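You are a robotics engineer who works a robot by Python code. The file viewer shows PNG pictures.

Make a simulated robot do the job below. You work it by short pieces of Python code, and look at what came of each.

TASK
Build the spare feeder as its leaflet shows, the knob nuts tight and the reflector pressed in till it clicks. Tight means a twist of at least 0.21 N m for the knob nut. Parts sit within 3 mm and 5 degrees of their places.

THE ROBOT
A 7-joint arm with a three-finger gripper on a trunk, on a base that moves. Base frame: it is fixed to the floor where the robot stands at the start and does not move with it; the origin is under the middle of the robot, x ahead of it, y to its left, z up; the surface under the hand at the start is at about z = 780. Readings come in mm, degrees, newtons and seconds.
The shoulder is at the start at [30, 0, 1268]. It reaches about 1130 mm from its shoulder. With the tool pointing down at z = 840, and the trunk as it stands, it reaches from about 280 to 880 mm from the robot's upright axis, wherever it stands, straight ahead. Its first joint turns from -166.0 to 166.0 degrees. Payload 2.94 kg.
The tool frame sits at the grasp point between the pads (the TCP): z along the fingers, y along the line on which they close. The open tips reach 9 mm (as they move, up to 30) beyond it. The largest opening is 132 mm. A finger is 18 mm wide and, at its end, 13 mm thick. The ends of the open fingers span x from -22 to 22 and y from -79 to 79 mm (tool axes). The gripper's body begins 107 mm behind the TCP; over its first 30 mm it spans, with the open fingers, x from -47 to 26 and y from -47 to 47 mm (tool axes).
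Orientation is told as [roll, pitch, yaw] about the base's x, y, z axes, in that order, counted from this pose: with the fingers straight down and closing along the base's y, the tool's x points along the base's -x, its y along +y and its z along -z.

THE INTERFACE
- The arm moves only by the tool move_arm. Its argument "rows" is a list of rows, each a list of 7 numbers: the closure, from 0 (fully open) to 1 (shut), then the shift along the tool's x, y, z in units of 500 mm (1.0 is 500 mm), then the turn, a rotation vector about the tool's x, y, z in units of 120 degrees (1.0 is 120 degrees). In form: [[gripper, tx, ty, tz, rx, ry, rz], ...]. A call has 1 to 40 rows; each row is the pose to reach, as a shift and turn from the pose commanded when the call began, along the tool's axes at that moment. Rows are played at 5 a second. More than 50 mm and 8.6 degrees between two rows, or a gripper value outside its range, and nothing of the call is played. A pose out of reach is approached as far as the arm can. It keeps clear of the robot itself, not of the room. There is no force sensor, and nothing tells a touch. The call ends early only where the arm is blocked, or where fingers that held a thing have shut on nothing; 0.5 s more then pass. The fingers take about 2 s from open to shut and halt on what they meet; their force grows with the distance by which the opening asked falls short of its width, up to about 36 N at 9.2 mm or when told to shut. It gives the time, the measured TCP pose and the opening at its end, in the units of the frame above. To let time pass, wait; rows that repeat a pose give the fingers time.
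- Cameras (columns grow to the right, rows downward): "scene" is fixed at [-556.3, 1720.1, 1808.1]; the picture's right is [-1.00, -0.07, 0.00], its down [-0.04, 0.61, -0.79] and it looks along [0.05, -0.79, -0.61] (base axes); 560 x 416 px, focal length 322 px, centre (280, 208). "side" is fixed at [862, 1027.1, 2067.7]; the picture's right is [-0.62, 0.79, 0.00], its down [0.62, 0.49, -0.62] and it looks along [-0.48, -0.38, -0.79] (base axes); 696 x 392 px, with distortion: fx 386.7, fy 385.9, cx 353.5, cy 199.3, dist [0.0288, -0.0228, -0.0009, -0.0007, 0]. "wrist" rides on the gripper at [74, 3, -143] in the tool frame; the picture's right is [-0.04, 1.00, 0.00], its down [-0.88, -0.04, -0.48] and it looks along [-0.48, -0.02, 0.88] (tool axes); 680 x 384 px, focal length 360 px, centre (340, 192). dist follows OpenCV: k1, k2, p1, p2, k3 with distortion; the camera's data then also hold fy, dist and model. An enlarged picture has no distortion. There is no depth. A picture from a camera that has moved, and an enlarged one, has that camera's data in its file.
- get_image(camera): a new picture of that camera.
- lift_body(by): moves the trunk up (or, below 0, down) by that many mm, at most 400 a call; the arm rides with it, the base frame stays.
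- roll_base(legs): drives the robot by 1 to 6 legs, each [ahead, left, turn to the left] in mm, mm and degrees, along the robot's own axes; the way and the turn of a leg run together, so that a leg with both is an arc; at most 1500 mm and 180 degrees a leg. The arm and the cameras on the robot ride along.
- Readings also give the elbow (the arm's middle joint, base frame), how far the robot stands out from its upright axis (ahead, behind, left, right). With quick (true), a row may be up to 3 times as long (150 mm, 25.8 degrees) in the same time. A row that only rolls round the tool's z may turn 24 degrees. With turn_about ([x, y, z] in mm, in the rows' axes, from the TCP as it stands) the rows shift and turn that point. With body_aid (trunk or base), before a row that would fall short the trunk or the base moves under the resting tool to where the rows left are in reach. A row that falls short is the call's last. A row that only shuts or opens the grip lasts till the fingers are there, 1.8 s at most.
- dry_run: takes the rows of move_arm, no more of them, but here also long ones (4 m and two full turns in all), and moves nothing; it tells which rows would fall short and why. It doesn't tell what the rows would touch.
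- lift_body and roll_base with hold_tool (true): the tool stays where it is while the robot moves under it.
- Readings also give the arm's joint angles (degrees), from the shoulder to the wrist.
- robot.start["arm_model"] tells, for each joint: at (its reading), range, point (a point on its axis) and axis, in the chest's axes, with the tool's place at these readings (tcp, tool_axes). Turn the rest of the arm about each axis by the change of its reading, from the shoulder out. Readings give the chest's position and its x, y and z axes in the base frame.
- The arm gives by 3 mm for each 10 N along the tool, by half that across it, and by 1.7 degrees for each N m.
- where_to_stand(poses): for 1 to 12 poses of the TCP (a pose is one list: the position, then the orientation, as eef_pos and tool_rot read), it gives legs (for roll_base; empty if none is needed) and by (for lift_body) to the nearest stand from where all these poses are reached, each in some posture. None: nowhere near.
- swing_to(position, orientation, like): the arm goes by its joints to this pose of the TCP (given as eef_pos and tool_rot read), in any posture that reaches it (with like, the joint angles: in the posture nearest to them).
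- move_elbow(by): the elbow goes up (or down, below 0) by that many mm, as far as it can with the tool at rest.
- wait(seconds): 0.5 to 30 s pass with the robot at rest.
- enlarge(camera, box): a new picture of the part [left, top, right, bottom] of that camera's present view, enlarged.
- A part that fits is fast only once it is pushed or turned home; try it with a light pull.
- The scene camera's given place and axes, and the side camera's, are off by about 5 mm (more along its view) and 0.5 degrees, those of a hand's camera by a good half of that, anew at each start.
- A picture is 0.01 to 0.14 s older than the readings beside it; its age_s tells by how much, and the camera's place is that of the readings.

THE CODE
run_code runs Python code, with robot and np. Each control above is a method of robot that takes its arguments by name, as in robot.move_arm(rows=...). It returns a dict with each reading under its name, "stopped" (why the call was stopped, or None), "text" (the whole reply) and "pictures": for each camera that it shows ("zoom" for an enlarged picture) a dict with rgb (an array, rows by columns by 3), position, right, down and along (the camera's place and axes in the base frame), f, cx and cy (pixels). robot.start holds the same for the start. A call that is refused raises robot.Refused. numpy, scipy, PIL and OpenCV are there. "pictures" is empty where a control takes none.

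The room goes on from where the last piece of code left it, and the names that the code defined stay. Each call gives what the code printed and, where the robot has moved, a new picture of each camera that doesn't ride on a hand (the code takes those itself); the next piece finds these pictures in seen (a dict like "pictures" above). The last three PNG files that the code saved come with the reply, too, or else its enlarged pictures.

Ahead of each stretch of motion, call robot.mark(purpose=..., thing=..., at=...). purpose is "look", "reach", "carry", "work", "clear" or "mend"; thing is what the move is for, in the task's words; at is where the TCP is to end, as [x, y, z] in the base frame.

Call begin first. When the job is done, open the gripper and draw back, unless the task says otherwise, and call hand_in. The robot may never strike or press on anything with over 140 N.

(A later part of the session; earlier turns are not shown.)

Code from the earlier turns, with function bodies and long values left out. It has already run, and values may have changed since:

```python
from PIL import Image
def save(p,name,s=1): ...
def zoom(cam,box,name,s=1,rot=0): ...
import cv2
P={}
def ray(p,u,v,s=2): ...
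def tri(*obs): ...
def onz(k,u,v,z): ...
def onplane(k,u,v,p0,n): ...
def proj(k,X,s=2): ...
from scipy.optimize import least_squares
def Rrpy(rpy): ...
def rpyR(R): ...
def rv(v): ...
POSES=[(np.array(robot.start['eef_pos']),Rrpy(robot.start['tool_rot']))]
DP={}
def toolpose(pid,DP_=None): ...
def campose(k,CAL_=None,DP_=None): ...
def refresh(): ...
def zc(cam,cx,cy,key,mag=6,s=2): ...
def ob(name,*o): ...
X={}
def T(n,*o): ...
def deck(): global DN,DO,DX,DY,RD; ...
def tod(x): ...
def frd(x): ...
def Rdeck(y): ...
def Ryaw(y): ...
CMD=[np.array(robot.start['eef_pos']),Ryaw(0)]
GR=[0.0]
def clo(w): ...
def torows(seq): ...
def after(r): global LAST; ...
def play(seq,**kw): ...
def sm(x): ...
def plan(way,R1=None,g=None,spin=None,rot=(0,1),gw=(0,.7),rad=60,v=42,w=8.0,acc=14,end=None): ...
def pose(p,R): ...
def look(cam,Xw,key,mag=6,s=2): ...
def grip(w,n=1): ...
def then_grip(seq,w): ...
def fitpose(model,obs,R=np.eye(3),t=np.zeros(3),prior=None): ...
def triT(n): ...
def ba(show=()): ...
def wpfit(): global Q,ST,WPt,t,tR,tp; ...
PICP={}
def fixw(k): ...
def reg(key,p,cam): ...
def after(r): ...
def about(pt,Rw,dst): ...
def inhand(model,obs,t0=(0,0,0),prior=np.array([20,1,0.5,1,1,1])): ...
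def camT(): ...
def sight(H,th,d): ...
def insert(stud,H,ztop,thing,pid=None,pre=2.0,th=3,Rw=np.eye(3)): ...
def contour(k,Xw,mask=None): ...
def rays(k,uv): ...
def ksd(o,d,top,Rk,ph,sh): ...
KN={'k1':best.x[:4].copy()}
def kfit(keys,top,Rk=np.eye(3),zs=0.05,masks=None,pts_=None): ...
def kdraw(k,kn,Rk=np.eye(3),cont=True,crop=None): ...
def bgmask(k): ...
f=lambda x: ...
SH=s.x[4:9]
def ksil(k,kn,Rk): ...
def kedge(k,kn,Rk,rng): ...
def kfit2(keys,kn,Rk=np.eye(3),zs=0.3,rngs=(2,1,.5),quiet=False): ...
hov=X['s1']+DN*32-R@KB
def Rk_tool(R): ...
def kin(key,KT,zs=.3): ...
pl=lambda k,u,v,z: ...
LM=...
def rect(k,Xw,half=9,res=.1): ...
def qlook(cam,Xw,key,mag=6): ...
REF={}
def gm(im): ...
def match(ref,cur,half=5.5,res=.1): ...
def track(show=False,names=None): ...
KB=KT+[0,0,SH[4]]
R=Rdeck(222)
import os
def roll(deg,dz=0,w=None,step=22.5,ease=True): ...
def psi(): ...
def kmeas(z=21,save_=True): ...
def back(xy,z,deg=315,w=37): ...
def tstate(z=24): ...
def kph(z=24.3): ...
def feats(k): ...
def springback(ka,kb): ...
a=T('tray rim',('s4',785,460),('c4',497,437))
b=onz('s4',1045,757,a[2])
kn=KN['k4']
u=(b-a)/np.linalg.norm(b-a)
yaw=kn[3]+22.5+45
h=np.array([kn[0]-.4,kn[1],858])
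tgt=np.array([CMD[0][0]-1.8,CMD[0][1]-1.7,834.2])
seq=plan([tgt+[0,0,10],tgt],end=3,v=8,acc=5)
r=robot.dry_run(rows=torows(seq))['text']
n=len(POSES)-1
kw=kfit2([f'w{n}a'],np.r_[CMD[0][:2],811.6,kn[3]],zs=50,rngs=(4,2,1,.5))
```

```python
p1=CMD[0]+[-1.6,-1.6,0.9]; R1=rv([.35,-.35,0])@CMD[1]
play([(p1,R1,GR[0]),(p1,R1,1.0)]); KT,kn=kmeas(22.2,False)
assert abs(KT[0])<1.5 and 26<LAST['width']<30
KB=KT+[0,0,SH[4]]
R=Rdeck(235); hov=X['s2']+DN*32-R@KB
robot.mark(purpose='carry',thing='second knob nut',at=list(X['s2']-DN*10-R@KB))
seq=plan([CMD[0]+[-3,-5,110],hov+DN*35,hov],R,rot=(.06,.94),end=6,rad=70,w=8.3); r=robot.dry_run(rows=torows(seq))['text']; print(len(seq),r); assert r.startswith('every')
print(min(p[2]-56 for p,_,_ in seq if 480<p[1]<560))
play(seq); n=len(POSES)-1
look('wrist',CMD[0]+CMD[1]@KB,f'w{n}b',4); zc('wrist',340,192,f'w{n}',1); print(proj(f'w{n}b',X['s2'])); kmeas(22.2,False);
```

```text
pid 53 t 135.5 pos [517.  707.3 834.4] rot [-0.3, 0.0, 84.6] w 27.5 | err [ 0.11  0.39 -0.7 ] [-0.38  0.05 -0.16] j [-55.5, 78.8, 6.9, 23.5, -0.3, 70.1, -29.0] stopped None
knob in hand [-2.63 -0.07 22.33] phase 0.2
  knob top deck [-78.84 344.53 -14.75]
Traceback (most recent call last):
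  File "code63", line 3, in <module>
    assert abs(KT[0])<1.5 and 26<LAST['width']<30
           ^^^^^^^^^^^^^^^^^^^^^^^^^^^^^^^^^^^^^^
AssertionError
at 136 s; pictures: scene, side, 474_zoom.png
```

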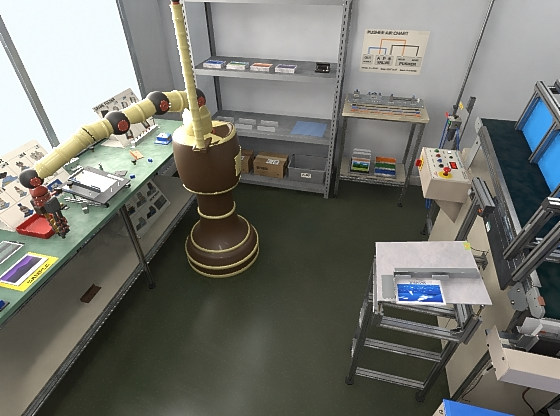

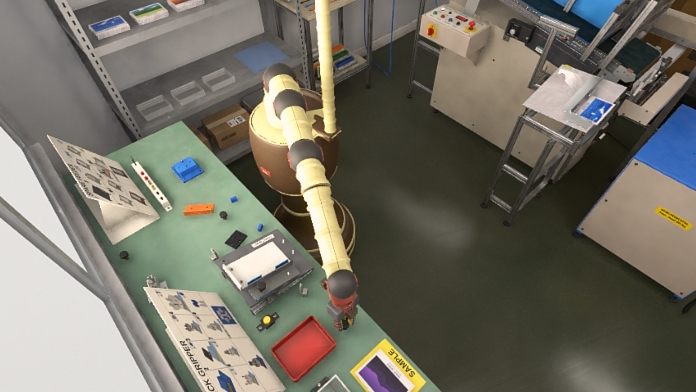

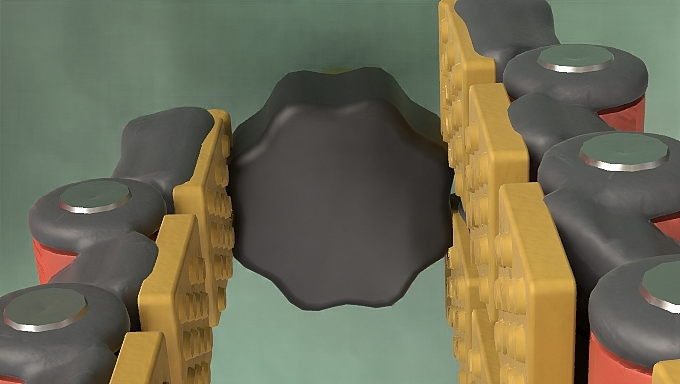

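```python
KB=KT+[0,0,SH[4]]
R=Rdeck(235); hov=X['s2']+DN*32-R@KB
robot.mark(purpose='carry',thing='second knob nut',at=list(X['s2']-DN*10-R@KB))
seq=plan([CMD[0]+[-3,-5,110],hov+DN*35,hov],R,rot=(.06,.94),end=6,rad=70,w=8.3); r=robot.dry_run(rows=torows(seq))['text']; print(len(seq),r); assert r.startswith('every')
print(min(p[2]-56 for p,_,_ in seq if 480<p[1]<560))
play(seq); n=len(POSES)-1
look('wrist',CMD[0]+CMD[1]@KB,f'w{n}b',4); zc('wrist',340,192,f'w{n}',1); print(proj(f'w{n}b',X['s2'])); t_,kn=kmeas(22.2,False); track()
look('scene',X['s2'],'ck'); tp,tR=toolpose(n); Image.fromarray(kdraw('ck',np.r_[tp+tR@t_,22.5],Rk_tool(tR),cont=False,crop=110)).save('ck.png')
```

```text
23 every row is in reach
908.7411152890325
pid 54 t 141.1 pos [490.9 455.7 942.8] rot [10.1, 6.8, -134.0] w 27.5 | err [ 0.22 -0.52  1.1 ] [-0.13 -0.04 -0.11] j [-48.9, 23.0, 33.9, 79.9, -17.1, 37.8, -163.4] stopped None
[683.99 248.39]
knob in hand [-2.66 -0.08 22.57] phase 0.4
  knob top deck [-38.22  87.95  85.29]
  track: off [ 1.06 -1.29  0.57] rot [0.07 0.04 0.12] sd z,yaw [0.38 0.05] tcp deck [-35.57  88.79 108.43] [('cD', 0.1), ('cB', 0.1), ('hole', 0.1), ('rc2', 1.6), ('lipA', 0.1)]
at 141 s; pictures: scene, side, w54b.png, w54.png, ck.png
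```

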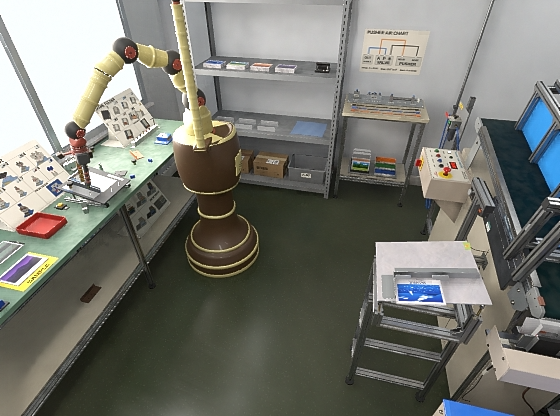

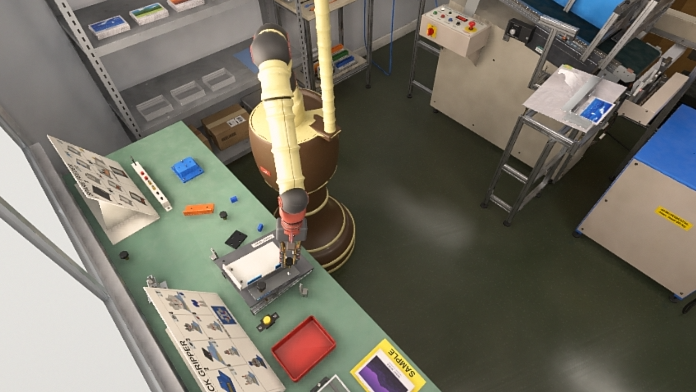

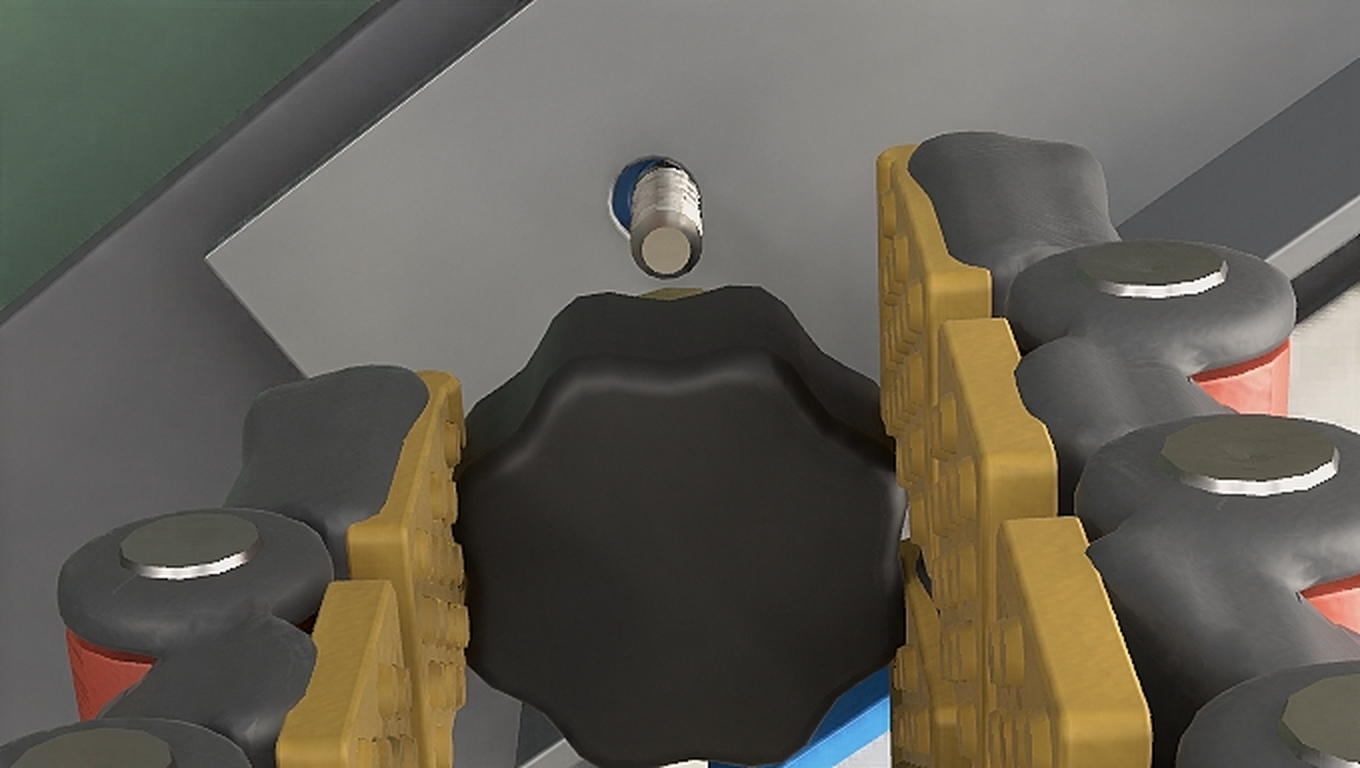

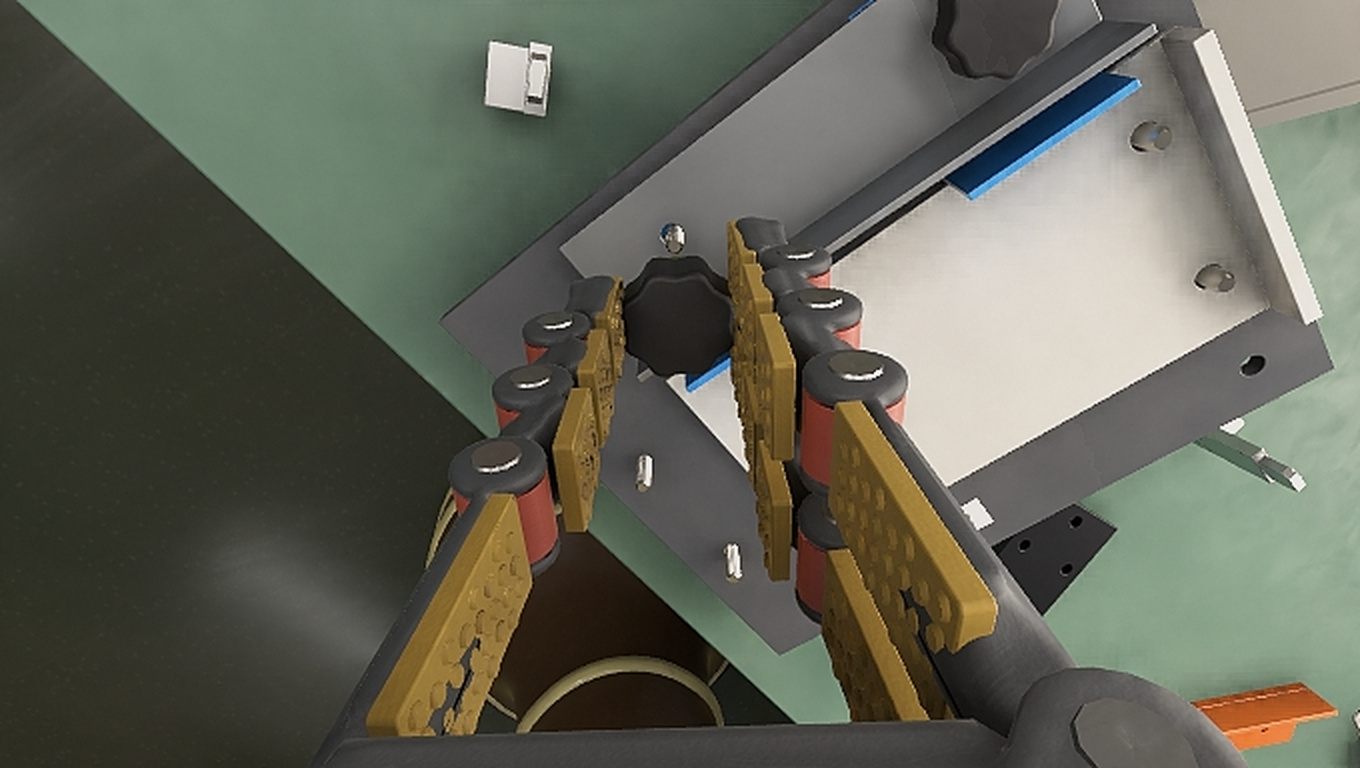

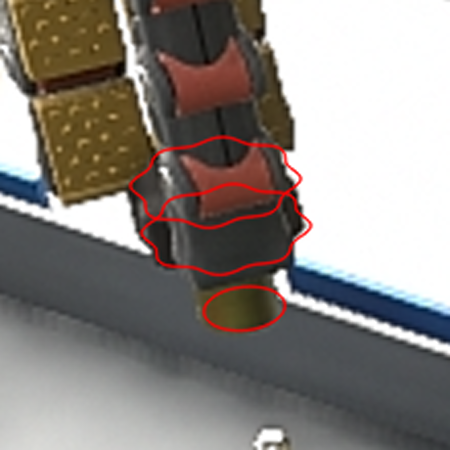

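```python
ob('s2',('w54b',667,250));ob('cB',('w54',440,322));ob('cA',('w54',780,655));ob('cD',('w54',1334,367));ob('hole',('w54',1253,365));ob('pin2',('w54',1160,136));ob('pin1',('w54',1226,280))
ba(('s1','s2','s3','s4'));deck()
def addlm(k,Xw):
    n=len(POSES)-1; LM[k]=np.array(Xw); key=f'w{n}r_{k}'
    if qlook('wrist',LM[k],key): REF[k]=rect(key,LM[k])
def showlm(ks): Image.fromarray(np.hstack([REF[k] for k in ks])).save('lm.png')
del REF['rc1']
for k,v in dict(rc2=pl('w54b',206,258,6),cB=X['cB'],cA=X['cA'],cD=X['cD'],hole=X['hole'],pin2=X['pin2'],pin1=X['pin1'],s3=X['s3'],s4=X['s4'],bw=pl('w54',973,197,27),lipA=LM['lipA']).items(): addlm(k,v)
showlm(['rc2','cB','cA','s3','s4','bw'])
off=RD.T@DP[54][:3]; print('off',off)
KT=np.array([-2.65,-.07,22.5]); KB=KT+[0,0,SH[4]]
p1=X['s2']+DN*1.5-CMD[1]@KB-RD@(off*[.7,.7,0])
play(plan([p1+DN*10,p1],v=14,acc=8,end=4,rad=5)); track(); tp,tR=toolpose(len(POSES)-1); print(tod(tp+tR@KB),tod(X['s2']))
look('scene',X['s2'],'ck'); Image.fromarray(kdraw('ck',np.r_[tp+tR@KT,22.5],Rk_tool(tR),cont=False,crop=110)).save('ck.png')
```

```text
rms 0.72
side [-2.7   2.28 -1.15  0.29 -0.19  0.06] sd [1.59 1.91 1.95 0.07 0.06 0.06]
scene [-3.65  9.31 -7.5  -0.23 -0.05  0.04] sd [2.71 2.28 2.03 0.05 0.07 0.07]
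wrist [ 1.55  2.39  1.48 -0.16 -0.25  0.49] sd [0.28 0.5  0.84 0.07 0.07 0.06]
  big or_c2 cp [-1.12 -2.68]
dp 0 [ 0.5  -0.68 -1.08 -0.02 -0.03  0.01]
dp 2 [ 0.13 -0.13  0.42 -0.06  0.02 -0.05]
dp 4 [-0.32  0.43  0.26  0.01  0.13  0.03]
dp 5 [-0.43  0.24  0.41 -0.01  0.08 -0.  ]
dp 8 [-0.94 -0.21  0.1   0.   -0.01 -0.03]
dp 9 [ 0.19 -0.17 -0.1  -0.01  0.03  0.06]
dp 11 [-0.22 -0.28 -0.46 -0.01  0.04  0.06]
dp 12 [-0.07 -0.35 -0.1  -0.    0.    0.  ]
dp 14 [ 0.15 -0.16  0.69  0.   -0.02  0.01]
dp 16 [ 0.46  0.63 -0.46  0.01  0.    0.08]
dp 17 [-0.14 -0.1  -0.12 -0.    0.    0.  ]
dp 19 [ 0.25  0.43 -0.74  0.01  0.01  0.02]
dp 21 [ 0.05  1.56  0.15  0.02 -0.03 -0.03]
dp 28 [-0.43 -0.15  0.44 -0.13 -0.07 -0.15]
dp 54 [ 0.6  -0.83  0.57 -0.02 -0.08 -0.13]
s1 [612.59 433.46 877.81] sd [0.36 0.3  0.98]
s2 [506.81 451.34 855.36] sd [0.35 0.32 0.96]
s3 [426.88 394.03 840.25] sd [0.41 0.48 1.07]
s4 [416.53 333.07 840.39] sd [0.36 0.45 1.06]
deck [533.29 357.82 843.92] [ -0.04 -12.08  -9.52]
off [ 0.84 -0.72  0.4 ]
pid 55 t 142.6 pos [496.8 454.  912.6] rot [10.1, 6.8, -134.0] w 27.5 | err [ 0.49 -1.81  0.68] [-0.13 -0.04 -0.11] j [-48.5, 25.6, 34.7, 78.6, -18.0, 35.6, -162.7] stopped None
  track: off [ 1.05 -0.3   1.25] rot [ 0.02 -0.08 -0.13] sd z,yaw [0.16 0.03] tcp deck [-36.23  90.17  78.82] [('cB', 0.0), ('hole', 0.0), ('rc2', 0.0), ('pin2', 0.1), ('pin1', 0.0), ('cA', 0.0), ('s3', 0.0), ('s4', 0.0), ('bw', 0.1)]
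[-37.71  88.07  22.69] [-38.26  87.84  19.95]
at 143 s; pictures: scene, side, lm.png, ck.png
```

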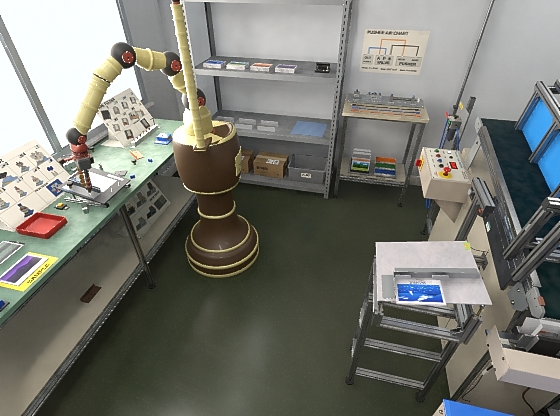

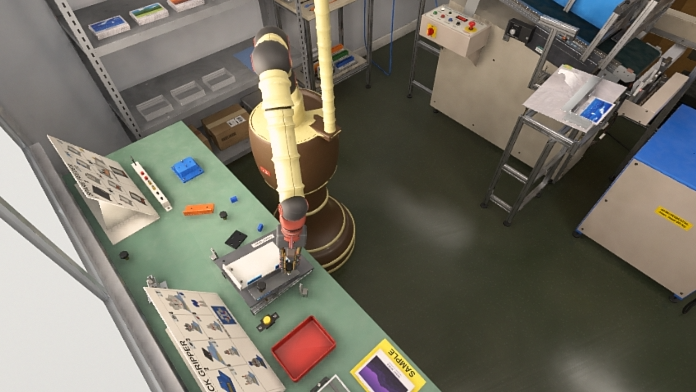

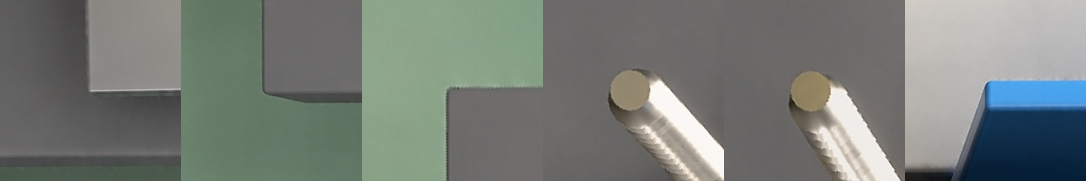

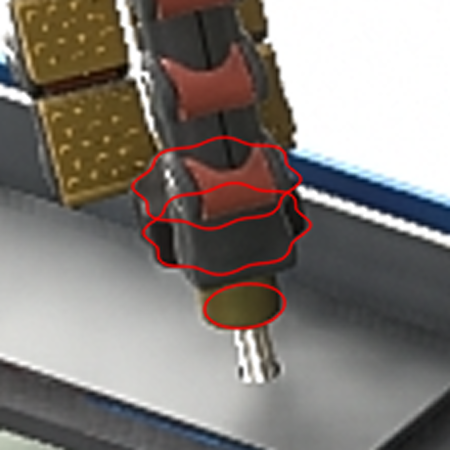

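```python
pa=CMD[0]+RD@[-.55,-.2,-1.5]; p1=pa+DN*(65.0-tod(pa)[2])
play(plan([pa,p1],v=4,acc=2,end=1.5,rad=1)); o,_=track(); t_,kn=kmeas(22.4,False)
assert tod(kn[:3])[2]<44.6
robot.mark(purpose='work',thing='second knob nut',at=list(p1))
ax=np.array([KT[0],KT[1],0.]); c=CMD[0]+CMD[1]@ax
seq=[(c+(p-CMD[0])-R@ax,R,g) for p,R,g in roll(315,0.8)]
try: play(seq)
except robot.Refused as e:
    print(e); r=robot.move_arm(rows=torows(roll(315,0.8)),turn_about=list(ax)); CMD[0],CMD[1]=seq[-1][0],seq[-1][1]; after(r)
track(); kmeas(22.6); look('scene',X['s2'],'ck');
```

```text
pid 56 t 144.0 pos [500.2 454.4 900.7] rot [10.2, 6.8, -134.0] w 27.5 | err [ 1.86 -0.86  1.19] [-0.2  -0.11 -0.12] j [-48.5, 26.7, 35.1, 78.2, -18.6, 34.7, -162.1] stopped None
  track: off [ 0.85 -0.52  1.36] rot [-0.13 -0.1  -0.13] sd z,yaw [0.17 0.04] tcp deck [-36.98  89.76  66.36] [('cB', 0.0), ('rc2', 0.0), ('lipB', 5.9), ('pin2', 0.1), ('pin1', 0.0), ('s3', 0.0), ('s4', 0.0), ('bw', 0.1)]
knob in hand [-2.44 -0.04 22.6 ] phase 0.1
  knob top deck [-38.38  87.73  43.76]
pid 57 t 147.4 pos [495.8 454.7 899.9] rot [11.9, -2.3, -89.9] w 27.5 | err [-0.88 -1.33  1.59] [-0.18  0.01 -0.17] j [-48.5, 18.4, 53.3, 63.8, -16.6, 39.1, 150.6] stopped None
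  track: off [ 0.87 -0.69  1.27] rot [-0.03 -0.08 -0.16] sd z,yaw [0.29 0.05] tcp deck [-38.92  90.07  65.47] [('cB', 0.0), ('rc2', 0.1), ('wp2', 0.1), ('pin2', 0.1)]
knob in hand [-2.76 -0.08 23.59] phase -0.3
  knob top deck [-38.49  87.33  41.88]
at 147 s; pictures: scene, side, w57a.png, ck.png
```

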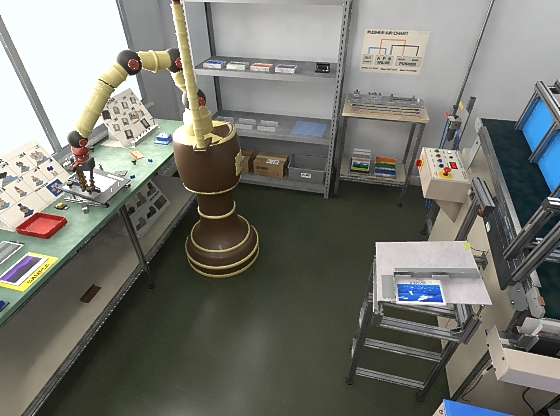

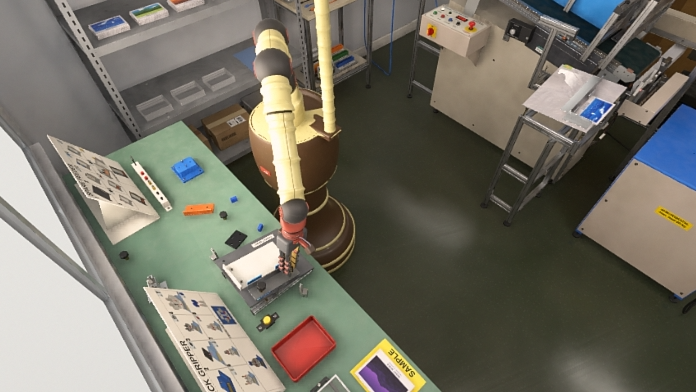

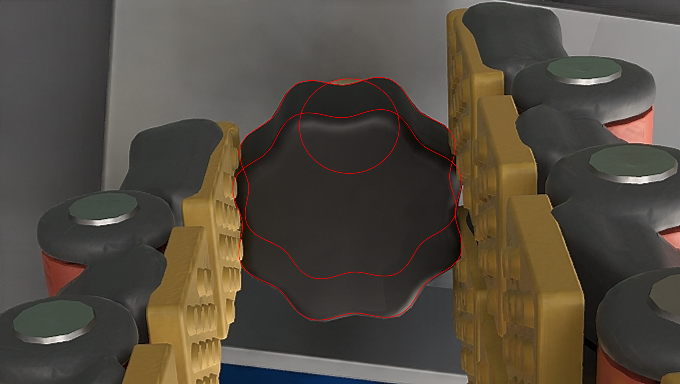

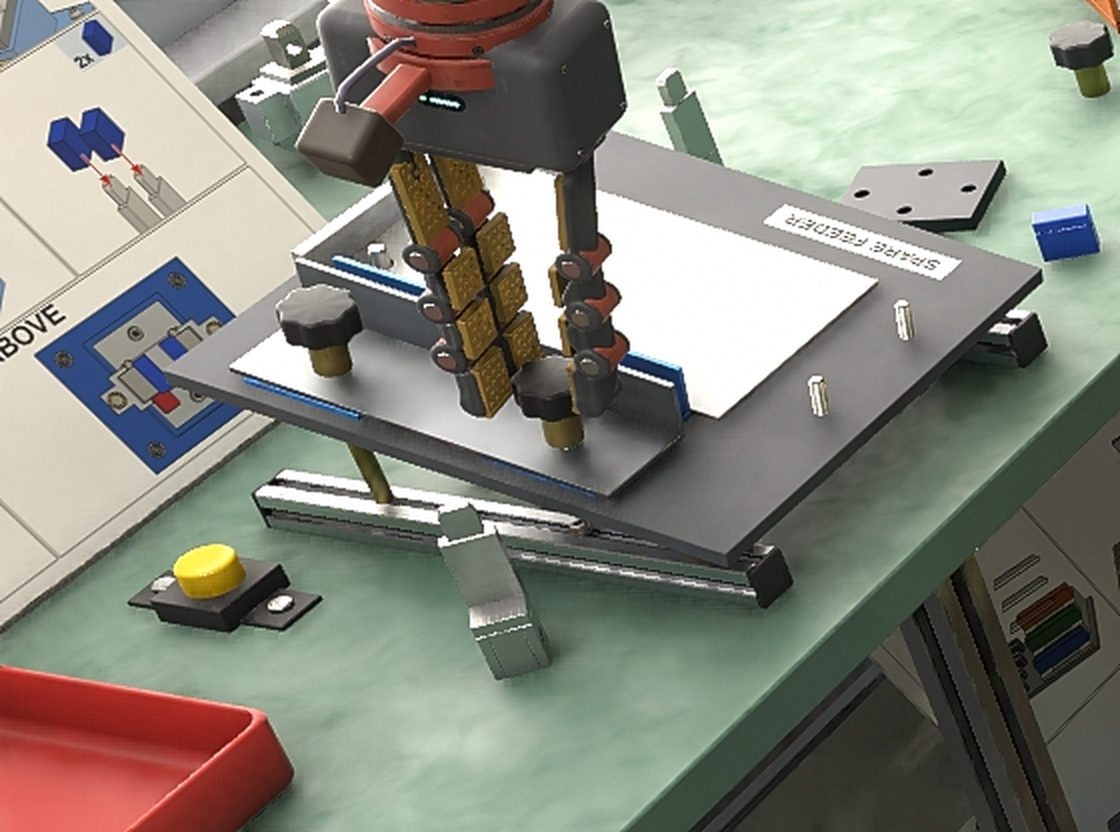

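```python
def stroke(xy,z,deg=315,bk=315,w=22,dz=0.8,wo=37):
    sv=list(CMD); g0=GR[0]; s=[(CMD[0].copy(),CMD[1],clo(wo))]
    p1=frd([xy[0],xy[1],z]); b=roll(-bk,0,wo); s+=[(sv[0]+(p1-sv[0])*min(1,(i+1)/3),R,g) for i,(p,R,g) in enumerate(b)]
    CMD[0],CMD[1]=p1,b[-1][1]; s+=grip(w); s+=roll(deg,dz,w); CMD[:]=sv; play(s)
S2=(-39.05,88.2)
for i in range(3):
    stroke(S2,64.8); track(); kph(23.5+i*.8); os.remove(f'w{len(POSES)-1}a.png'); t_,kn=kmeas(23.5+i*.8,i==2)
    assert 25<LAST['width']<30
look('scene',X['s2'],'ck');
```

```text
pid 58 t 156.2 pos [497.1 453.4 898. ] rot [11.7, -2.3, -89.5] w 27.5 | err [ 0.08  0.03 -0.27] [-0.18  0.21  0.22] j [-48.3, 19.5, 50.4, 66.7, -16.7, 38.0, 150.3] stopped None
  track: off [ 0.28 -0.22 -0.14] rot [-0.03  0.02  0.22] sd z,yaw [0.28 0.04] tcp deck [-38.77  87.98  63.86] [('cB', 0.0), ('rc2', 0.0), ('wp2', 0.0), ('pin2', 0.0)]
  psi -80.0 phase in hand -0.3 abs 9.7 lag readings [0.26 0.22] w 27.5
knob in hand [-0.65  0.12 22.97] phase -0.3
  knob top deck [-38.54  87.35  40.89]
pid 59 t 164.8 pos [497.5 452.2 899.6] rot [11.7, -2.1, -89.5] w 27.3 | err [ 0.48 -1.17  1.33] [0.02 0.21 0.22] j [-48.3, 20.4, 48.2, 68.5, -16.8, 37.4, 150.6] stopped None
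  track: off [ 0.22 -0.29  1.03] rot [0.02 0.   0.09] sd z,yaw [0.28 0.04] tcp deck [-38.83  87.91  65.03] [('cB', 0.1), ('rc2', 0.1), ('wp2', 0.0), ('pin2', 0.0)]
  psi -80.0 phase in hand 0.4 abs 10.4 lag readings [0.22 0.02] w 27.3
knob in hand [-0.59  0.09 25.13] phase 0.5
  knob top deck [-38.63  87.35  39.9 ]
pid 60 t 173.4 pos [497.4 452.6 899.9] rot [11.8, -2.2, -89.6] w 27.3 | err [ 0.38 -0.77  1.63] [-0.08  0.11  0.13] j [-48.3, 21.0, 46.9, 69.5, -17.0, 37.2, 150.8] stopped None
  track: off [0.23 0.03 1.54] rot [-0.    0.    0.15] sd z,yaw [0.28 0.04] tcp deck [-38.82  88.23  65.54] [('cB', 0.0), ('rc2', 0.0), ('wp2', 0.0), ('pin2', 0.0)]
  psi -80.0 phase in hand 0.5 abs 10.5 lag readings [0.14 0.19] w 27.3
knob in hand [-0.95  0.09 26.51] phase 0.4
  knob top deck [-38.56  87.31  39.02]
at 173 s; pictures: scene, side, w60a.png, ck.png
```

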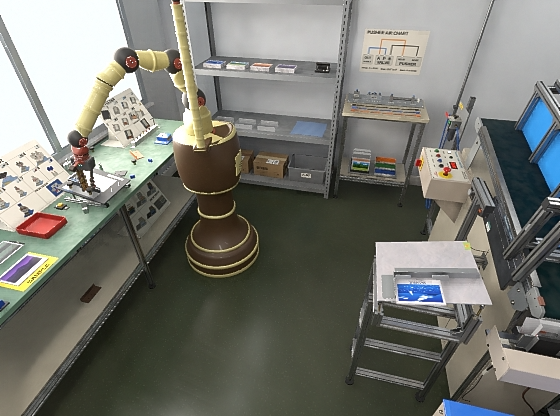

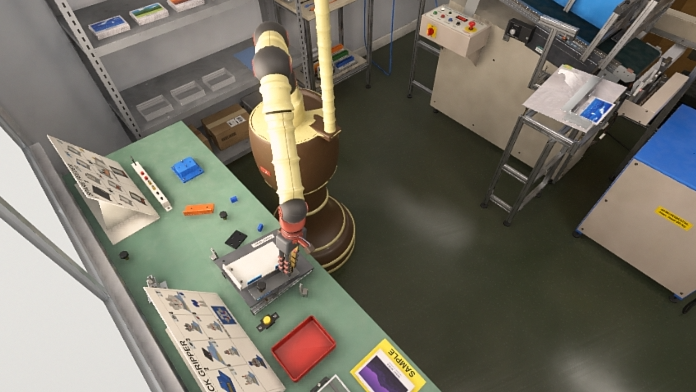

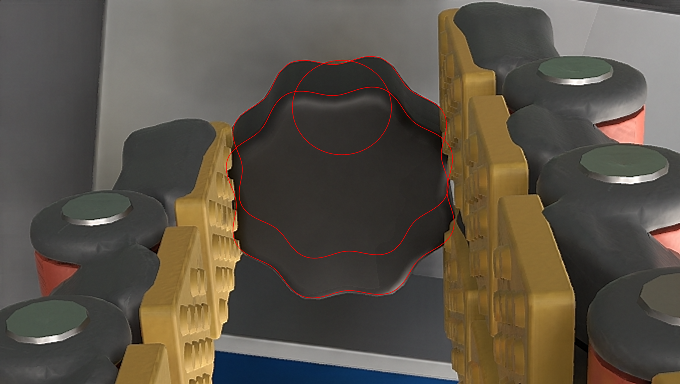

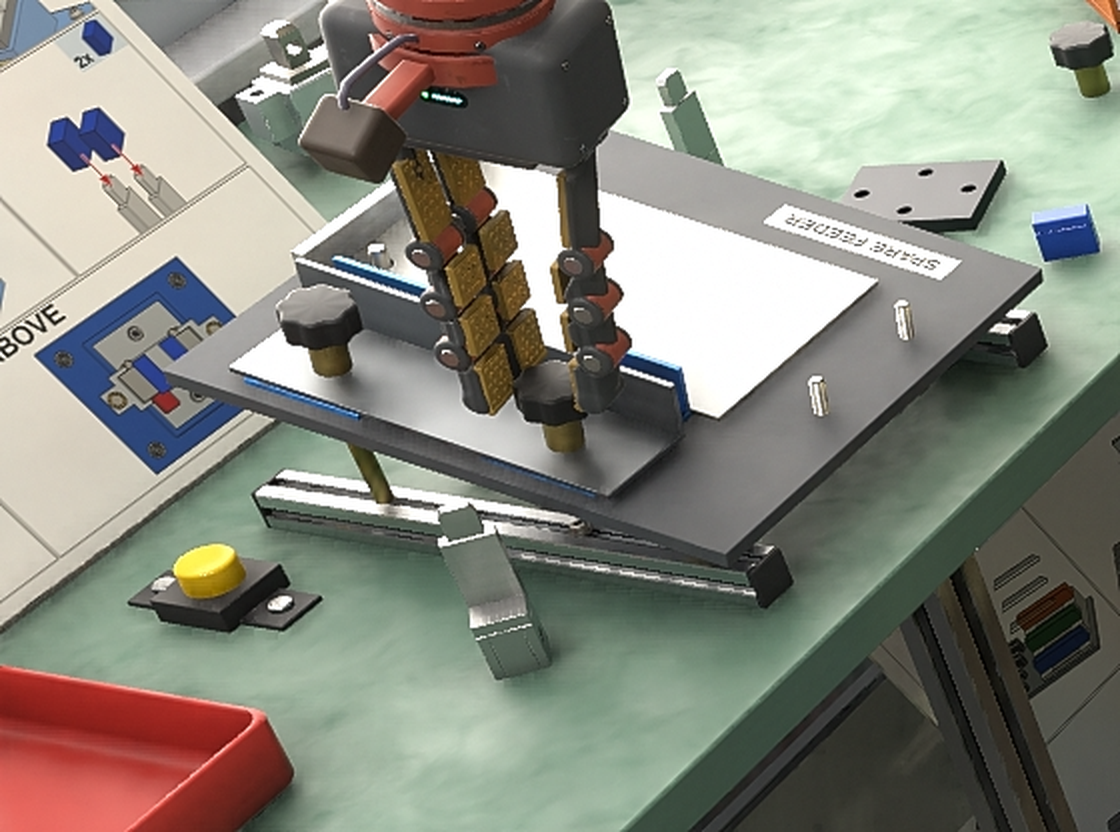

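```python
stroke((-38.7,88.0),63.9,deg=235,bk=270,w=0,dz=0.6); n=len(POSES)-1
track(); kph(25); zc('wrist',340,192,f'w{n}',1,1);
```

```text
pid 61 t 180.9 pos [497.  452.9 899.3] rot [8.0, -8.5, -54.4] w 26.7 | err [-0.47 -0.19  1.64] [-0.3   0.5   0.66] j [-48.2, 22.6, 43.7, 71.9, -17.1, 36.6, 115.2] stopped None
  track: off [ 0.53 -0.57  2.07] rot [-0.2   0.25  0.93] sd z,yaw [0.31 0.05] tcp deck [-38.17  87.43  65.37] [('cC', 0.1), ('rc2', 0.1), ('wp2', 0.1)]
  psi -45.0 phase in hand 14.0 abs 14.0 lag readings [0.73 0.8 ] w 26.7
at 181 s; pictures: scene, side, w61a.png, w61.png
```

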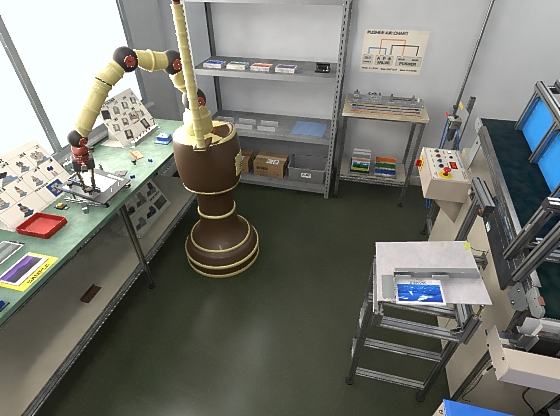

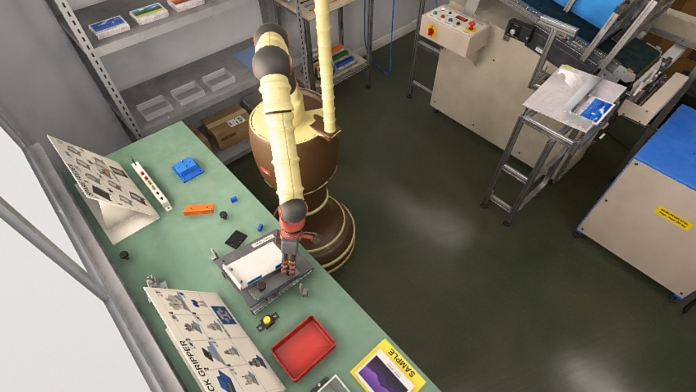

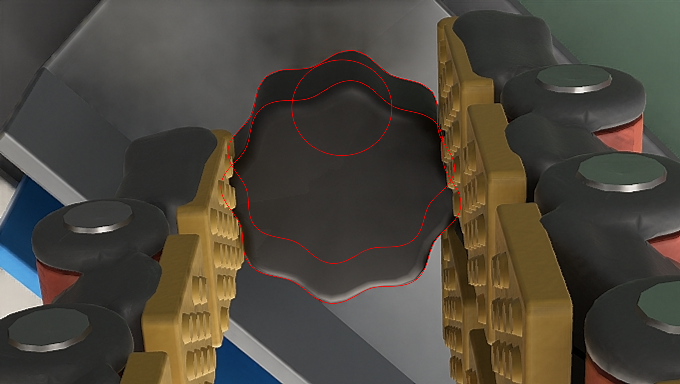

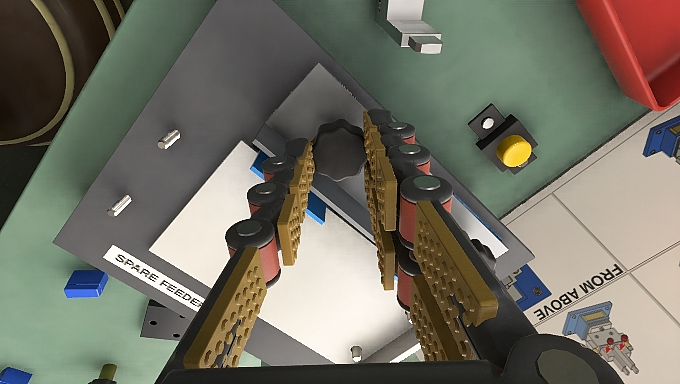

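```python
robot.mark(purpose='clear',thing='second knob nut',at=list(CMD[0]))
play(grip(38)); n=len(POSES)-1; zc('wrist',340,192,f'w{n}',1,1); springback('w61',f'w{n}'); os.remove(f'w{n}.png'); track()
a=T('or wall',('s2',234,527),('cp',497,295),('w0a',249,743));b=T('or wall',('s2',568,500),('cp',575,372),('w0a',775,269))
c=(a+b)/2; yaw=np.degrees(np.arctan2(*(a-b)[[1,0]])); print(c,yaw)
robot.mark(purpose='reach',thing='orange stop of the spare feeder',at=[c[0],c[1],819])
h=np.array([c[0],c[1],858])
seq=plan([CMD[0]+DN*50,h+[0,20,70],h],Ryaw(yaw),clo(24),rot=(.08,.8),gw=(.3,1),end=7); r=robot.dry_run(rows=torows(seq))['text']; print(len(seq),r); assert r.startswith('every')
print(min(p[2]-30 for p,_,_ in seq if 20<p[1]<400))
play(seq); n=len(POSES)-1
look('side',frd([0,20,0]),f's{n}a'); zc('wrist',330,140,f'w{n}a',1.5);
```

```text
pid 62 t 182.2 pos [497.6 452.7 898.9] rot [8.3, -8.5, -55.2] w 37.6 | err [ 0.13 -0.39  1.24] [-0.12  0.26 -0.09] j [-48.2, 22.6, 43.8, 71.8, -17.3, 36.4, 116.3] stopped None
  change: shift [ 0.21  0.92 -1.  ] rot [ 0.05 -0.03 -0.98] n 55 -> twist N m 0.58
  track: off [0.61 0.33 1.16] rot [-0.13  0.2   0.03] sd z,yaw [0.28 0.04] tcp deck [-38.09  88.33  64.46] [('cC', 0.1), ('lb1', 0.6), ('rc2', 0.2), ('wp2', 0.1), ('cA', 0.1)]
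or wall [ 560.89 -102.13  803.69] [0.0, 0.5, 0.5]
or wall [481.64 -20.83 803.21] [0.2, 0.3, 0.2]
[521.26 -61.48 803.45] -45.732697447709
19 every row is in reach
900.4908242413532
pid 63 t 187.0 pos [522.7 -60.7 859.2] rot [0.0, 0.1, -45.6] w 23.8 | err [1.44 0.78 1.2 ] [0.07 0.07 0.13] j [7.2, 12.4, 49.0, 91.2, 0.2, 27.2, 38.1] stopped None
at 187 s; pictures: scene, side, s63a.png, w63a.png
```

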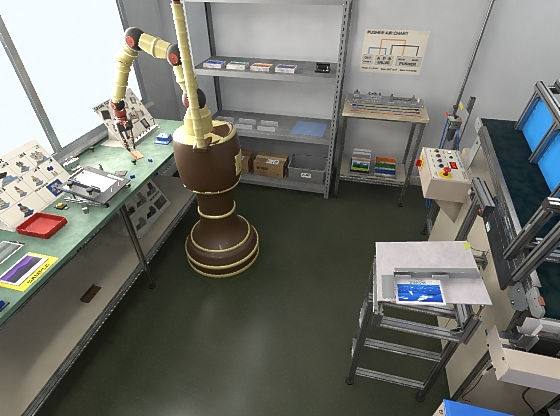

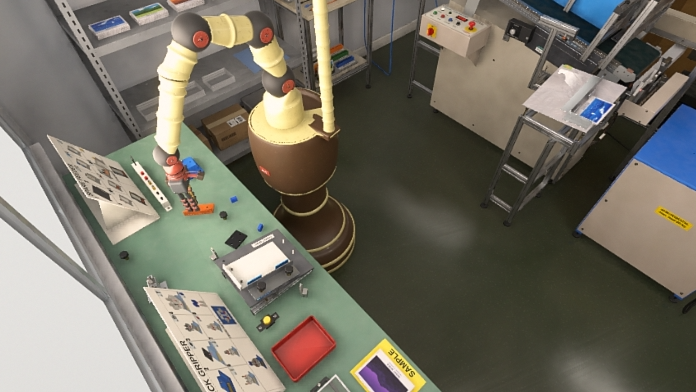

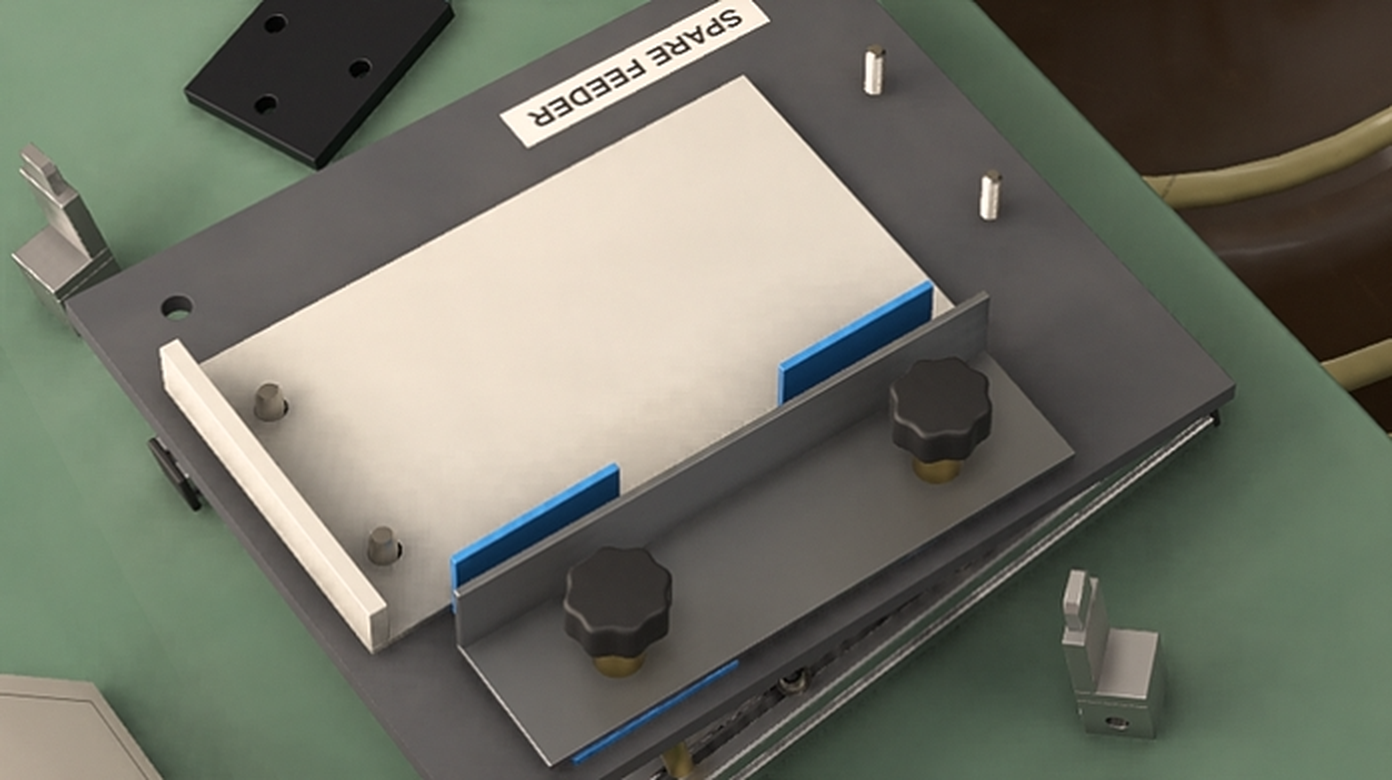

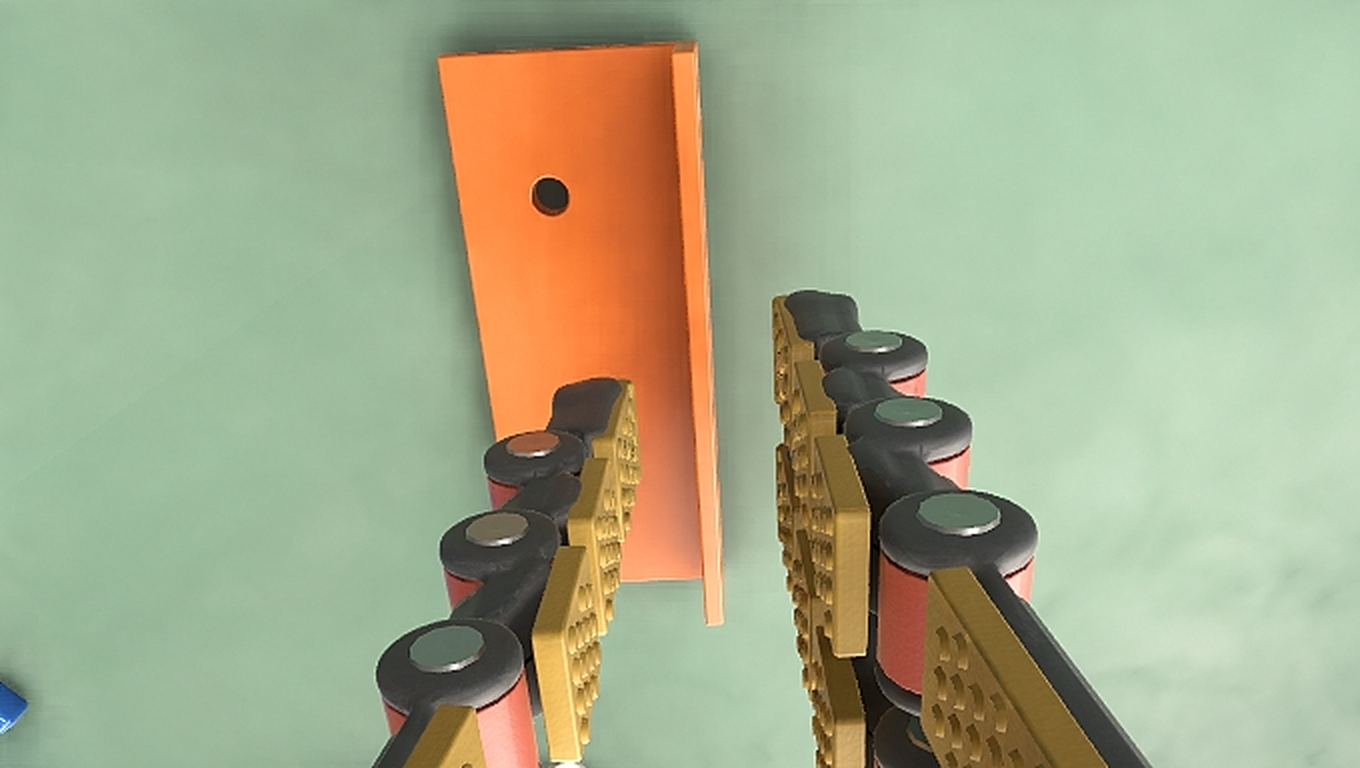

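```python
ob('or_h2',('w63a',550,196));ob('or_c2',('w63a',439,57))
ob('or_w2',('w63a',686,54),('s2',568,500),('cp',575,372),('w0a',775,269));ob('or_w1',('w63a',714,625),('s2',234,527),('cp',497,295),('w0a',249,743))
ba(('or',));deck()
O={k:X['or_'+k] for k in('h1','h2','c1','c2','w1','w2')}
d=O['w1']-O['w2']; yaw=np.degrees(np.arctan2(d[1],d[0])); Rg=Ryaw(yaw); c=(O['w1']+O['w2'])/2; c[2]=819
OM={k:(v-c)@Rg for k,v in O.items()}; print(yaw,c,OM)
tgt=c-DP[63][:3]*0.7
play(then_grip(plan([tgt+[0,0,20],tgt],Rg,rot=(0,.5),end=5),0)); n=len(POSES)-1
zc('wrist',330,140,f'w{n}a',1.35); look('side',c,f's{n}b');
```

```text
rms 0.73
side [-2.57  2.37 -1.21  0.29 -0.2   0.07] sd [1.57 1.89 1.92 0.07 0.06 0.06]
scene [-4.03  9.41 -7.99 -0.23 -0.04  0.04] sd [2.68 2.26 2.   0.05 0.07 0.07]
wrist [ 1.58  2.4   1.44 -0.16 -0.25  0.48] sd [0.28 0.5  0.84 0.07 0.07 0.06]
  big or_c2 cp [-0.83 -2.55]
dp 0 [ 0.47 -0.8  -1.24 -0.04 -0.01 -0.01]
dp 2 [ 0.07 -0.24  0.47 -0.06  0.02 -0.06]
dp 4 [-0.37  0.41  0.29  0.01  0.13  0.02]
dp 5 [-0.47  0.22  0.44 -0.01  0.08 -0.01]
dp 8 [-1.03 -0.26  0.11  0.   -0.01 -0.03]
dp 9 [ 0.1  -0.22 -0.08 -0.01  0.03  0.06]
dp 11 [-0.19 -0.31 -0.43 -0.01  0.04  0.05]
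dp 12 [-0.04 -0.39 -0.08 -0.    0.   -0.  ]
dp 14 [ 0.03 -0.26  0.62 -0.   -0.01  0.  ]
dp 16 [ 0.45  0.6  -0.43  0.01  0.    0.08]
dp 17 [-0.12 -0.13 -0.11 -0.    0.    0.  ]
dp 19 [ 0.14  0.35 -0.7   0.01  0.01  0.01]
dp 21 [ 0.05  1.53  0.19  0.02 -0.03 -0.04]
dp 28 [-0.46 -0.14  0.46 -0.13 -0.07 -0.16]
dp 54 [ 0.57 -0.81  0.59 -0.02 -0.08 -0.14]
dp 63 [ 0.58  0.63 -0.17  0.   -0.02  0.12]
or_h1 [ 522.74 -103.41  784.3 ] sd [0.35 0.39 0.98]
or_h2 [479.45 -58.94 784.29] sd [0.32 0.37 0.97]
or_c1 [ 527.97 -134.32  783.53] sd [0.39 0.42 1.  ]
or_c2 [448.93 -52.81 783.4 ] sd [0.34 0.38 0.99]
or_w2 [481.77 -20.91 803.27] sd [0.32 0.36 1.  ]
or_w1 [ 560.76 -102.42  803.87] sd [0.36 0.4  1.  ]
deck [533.28 357.81 844.  ] [ -0.04 -12.08  -9.52]
-45.901926742496514 [521.26 -61.66 819.  ] {'h1': array([-31.01, -27.99,  34.7 ]), 'h2': array([ 31.05, -28.13,  34.71]), 'c1': array([-56.84, -45.75,  35.47]), 'c2': array([ 56.69, -45.79,  35.6 ]), 'w1': array([-56.75,   0.  ,  15.13]), 'w2': array([56.75, -0.  , 15.73])}
pid 64 t 189.4 pos [519.6 -63.  819. ] rot [-0.2, 0.1, -46.0] w 3.9 | err [-1.26 -0.9  -0.12] [-0.07  0.21 -0.1 ] j [7.4, 16.4, 50.7, 89.0, 0.1, 23.9, 38.5] stopped None
at 189 s; pictures: scene, side, w64a.png, s64b.png
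```

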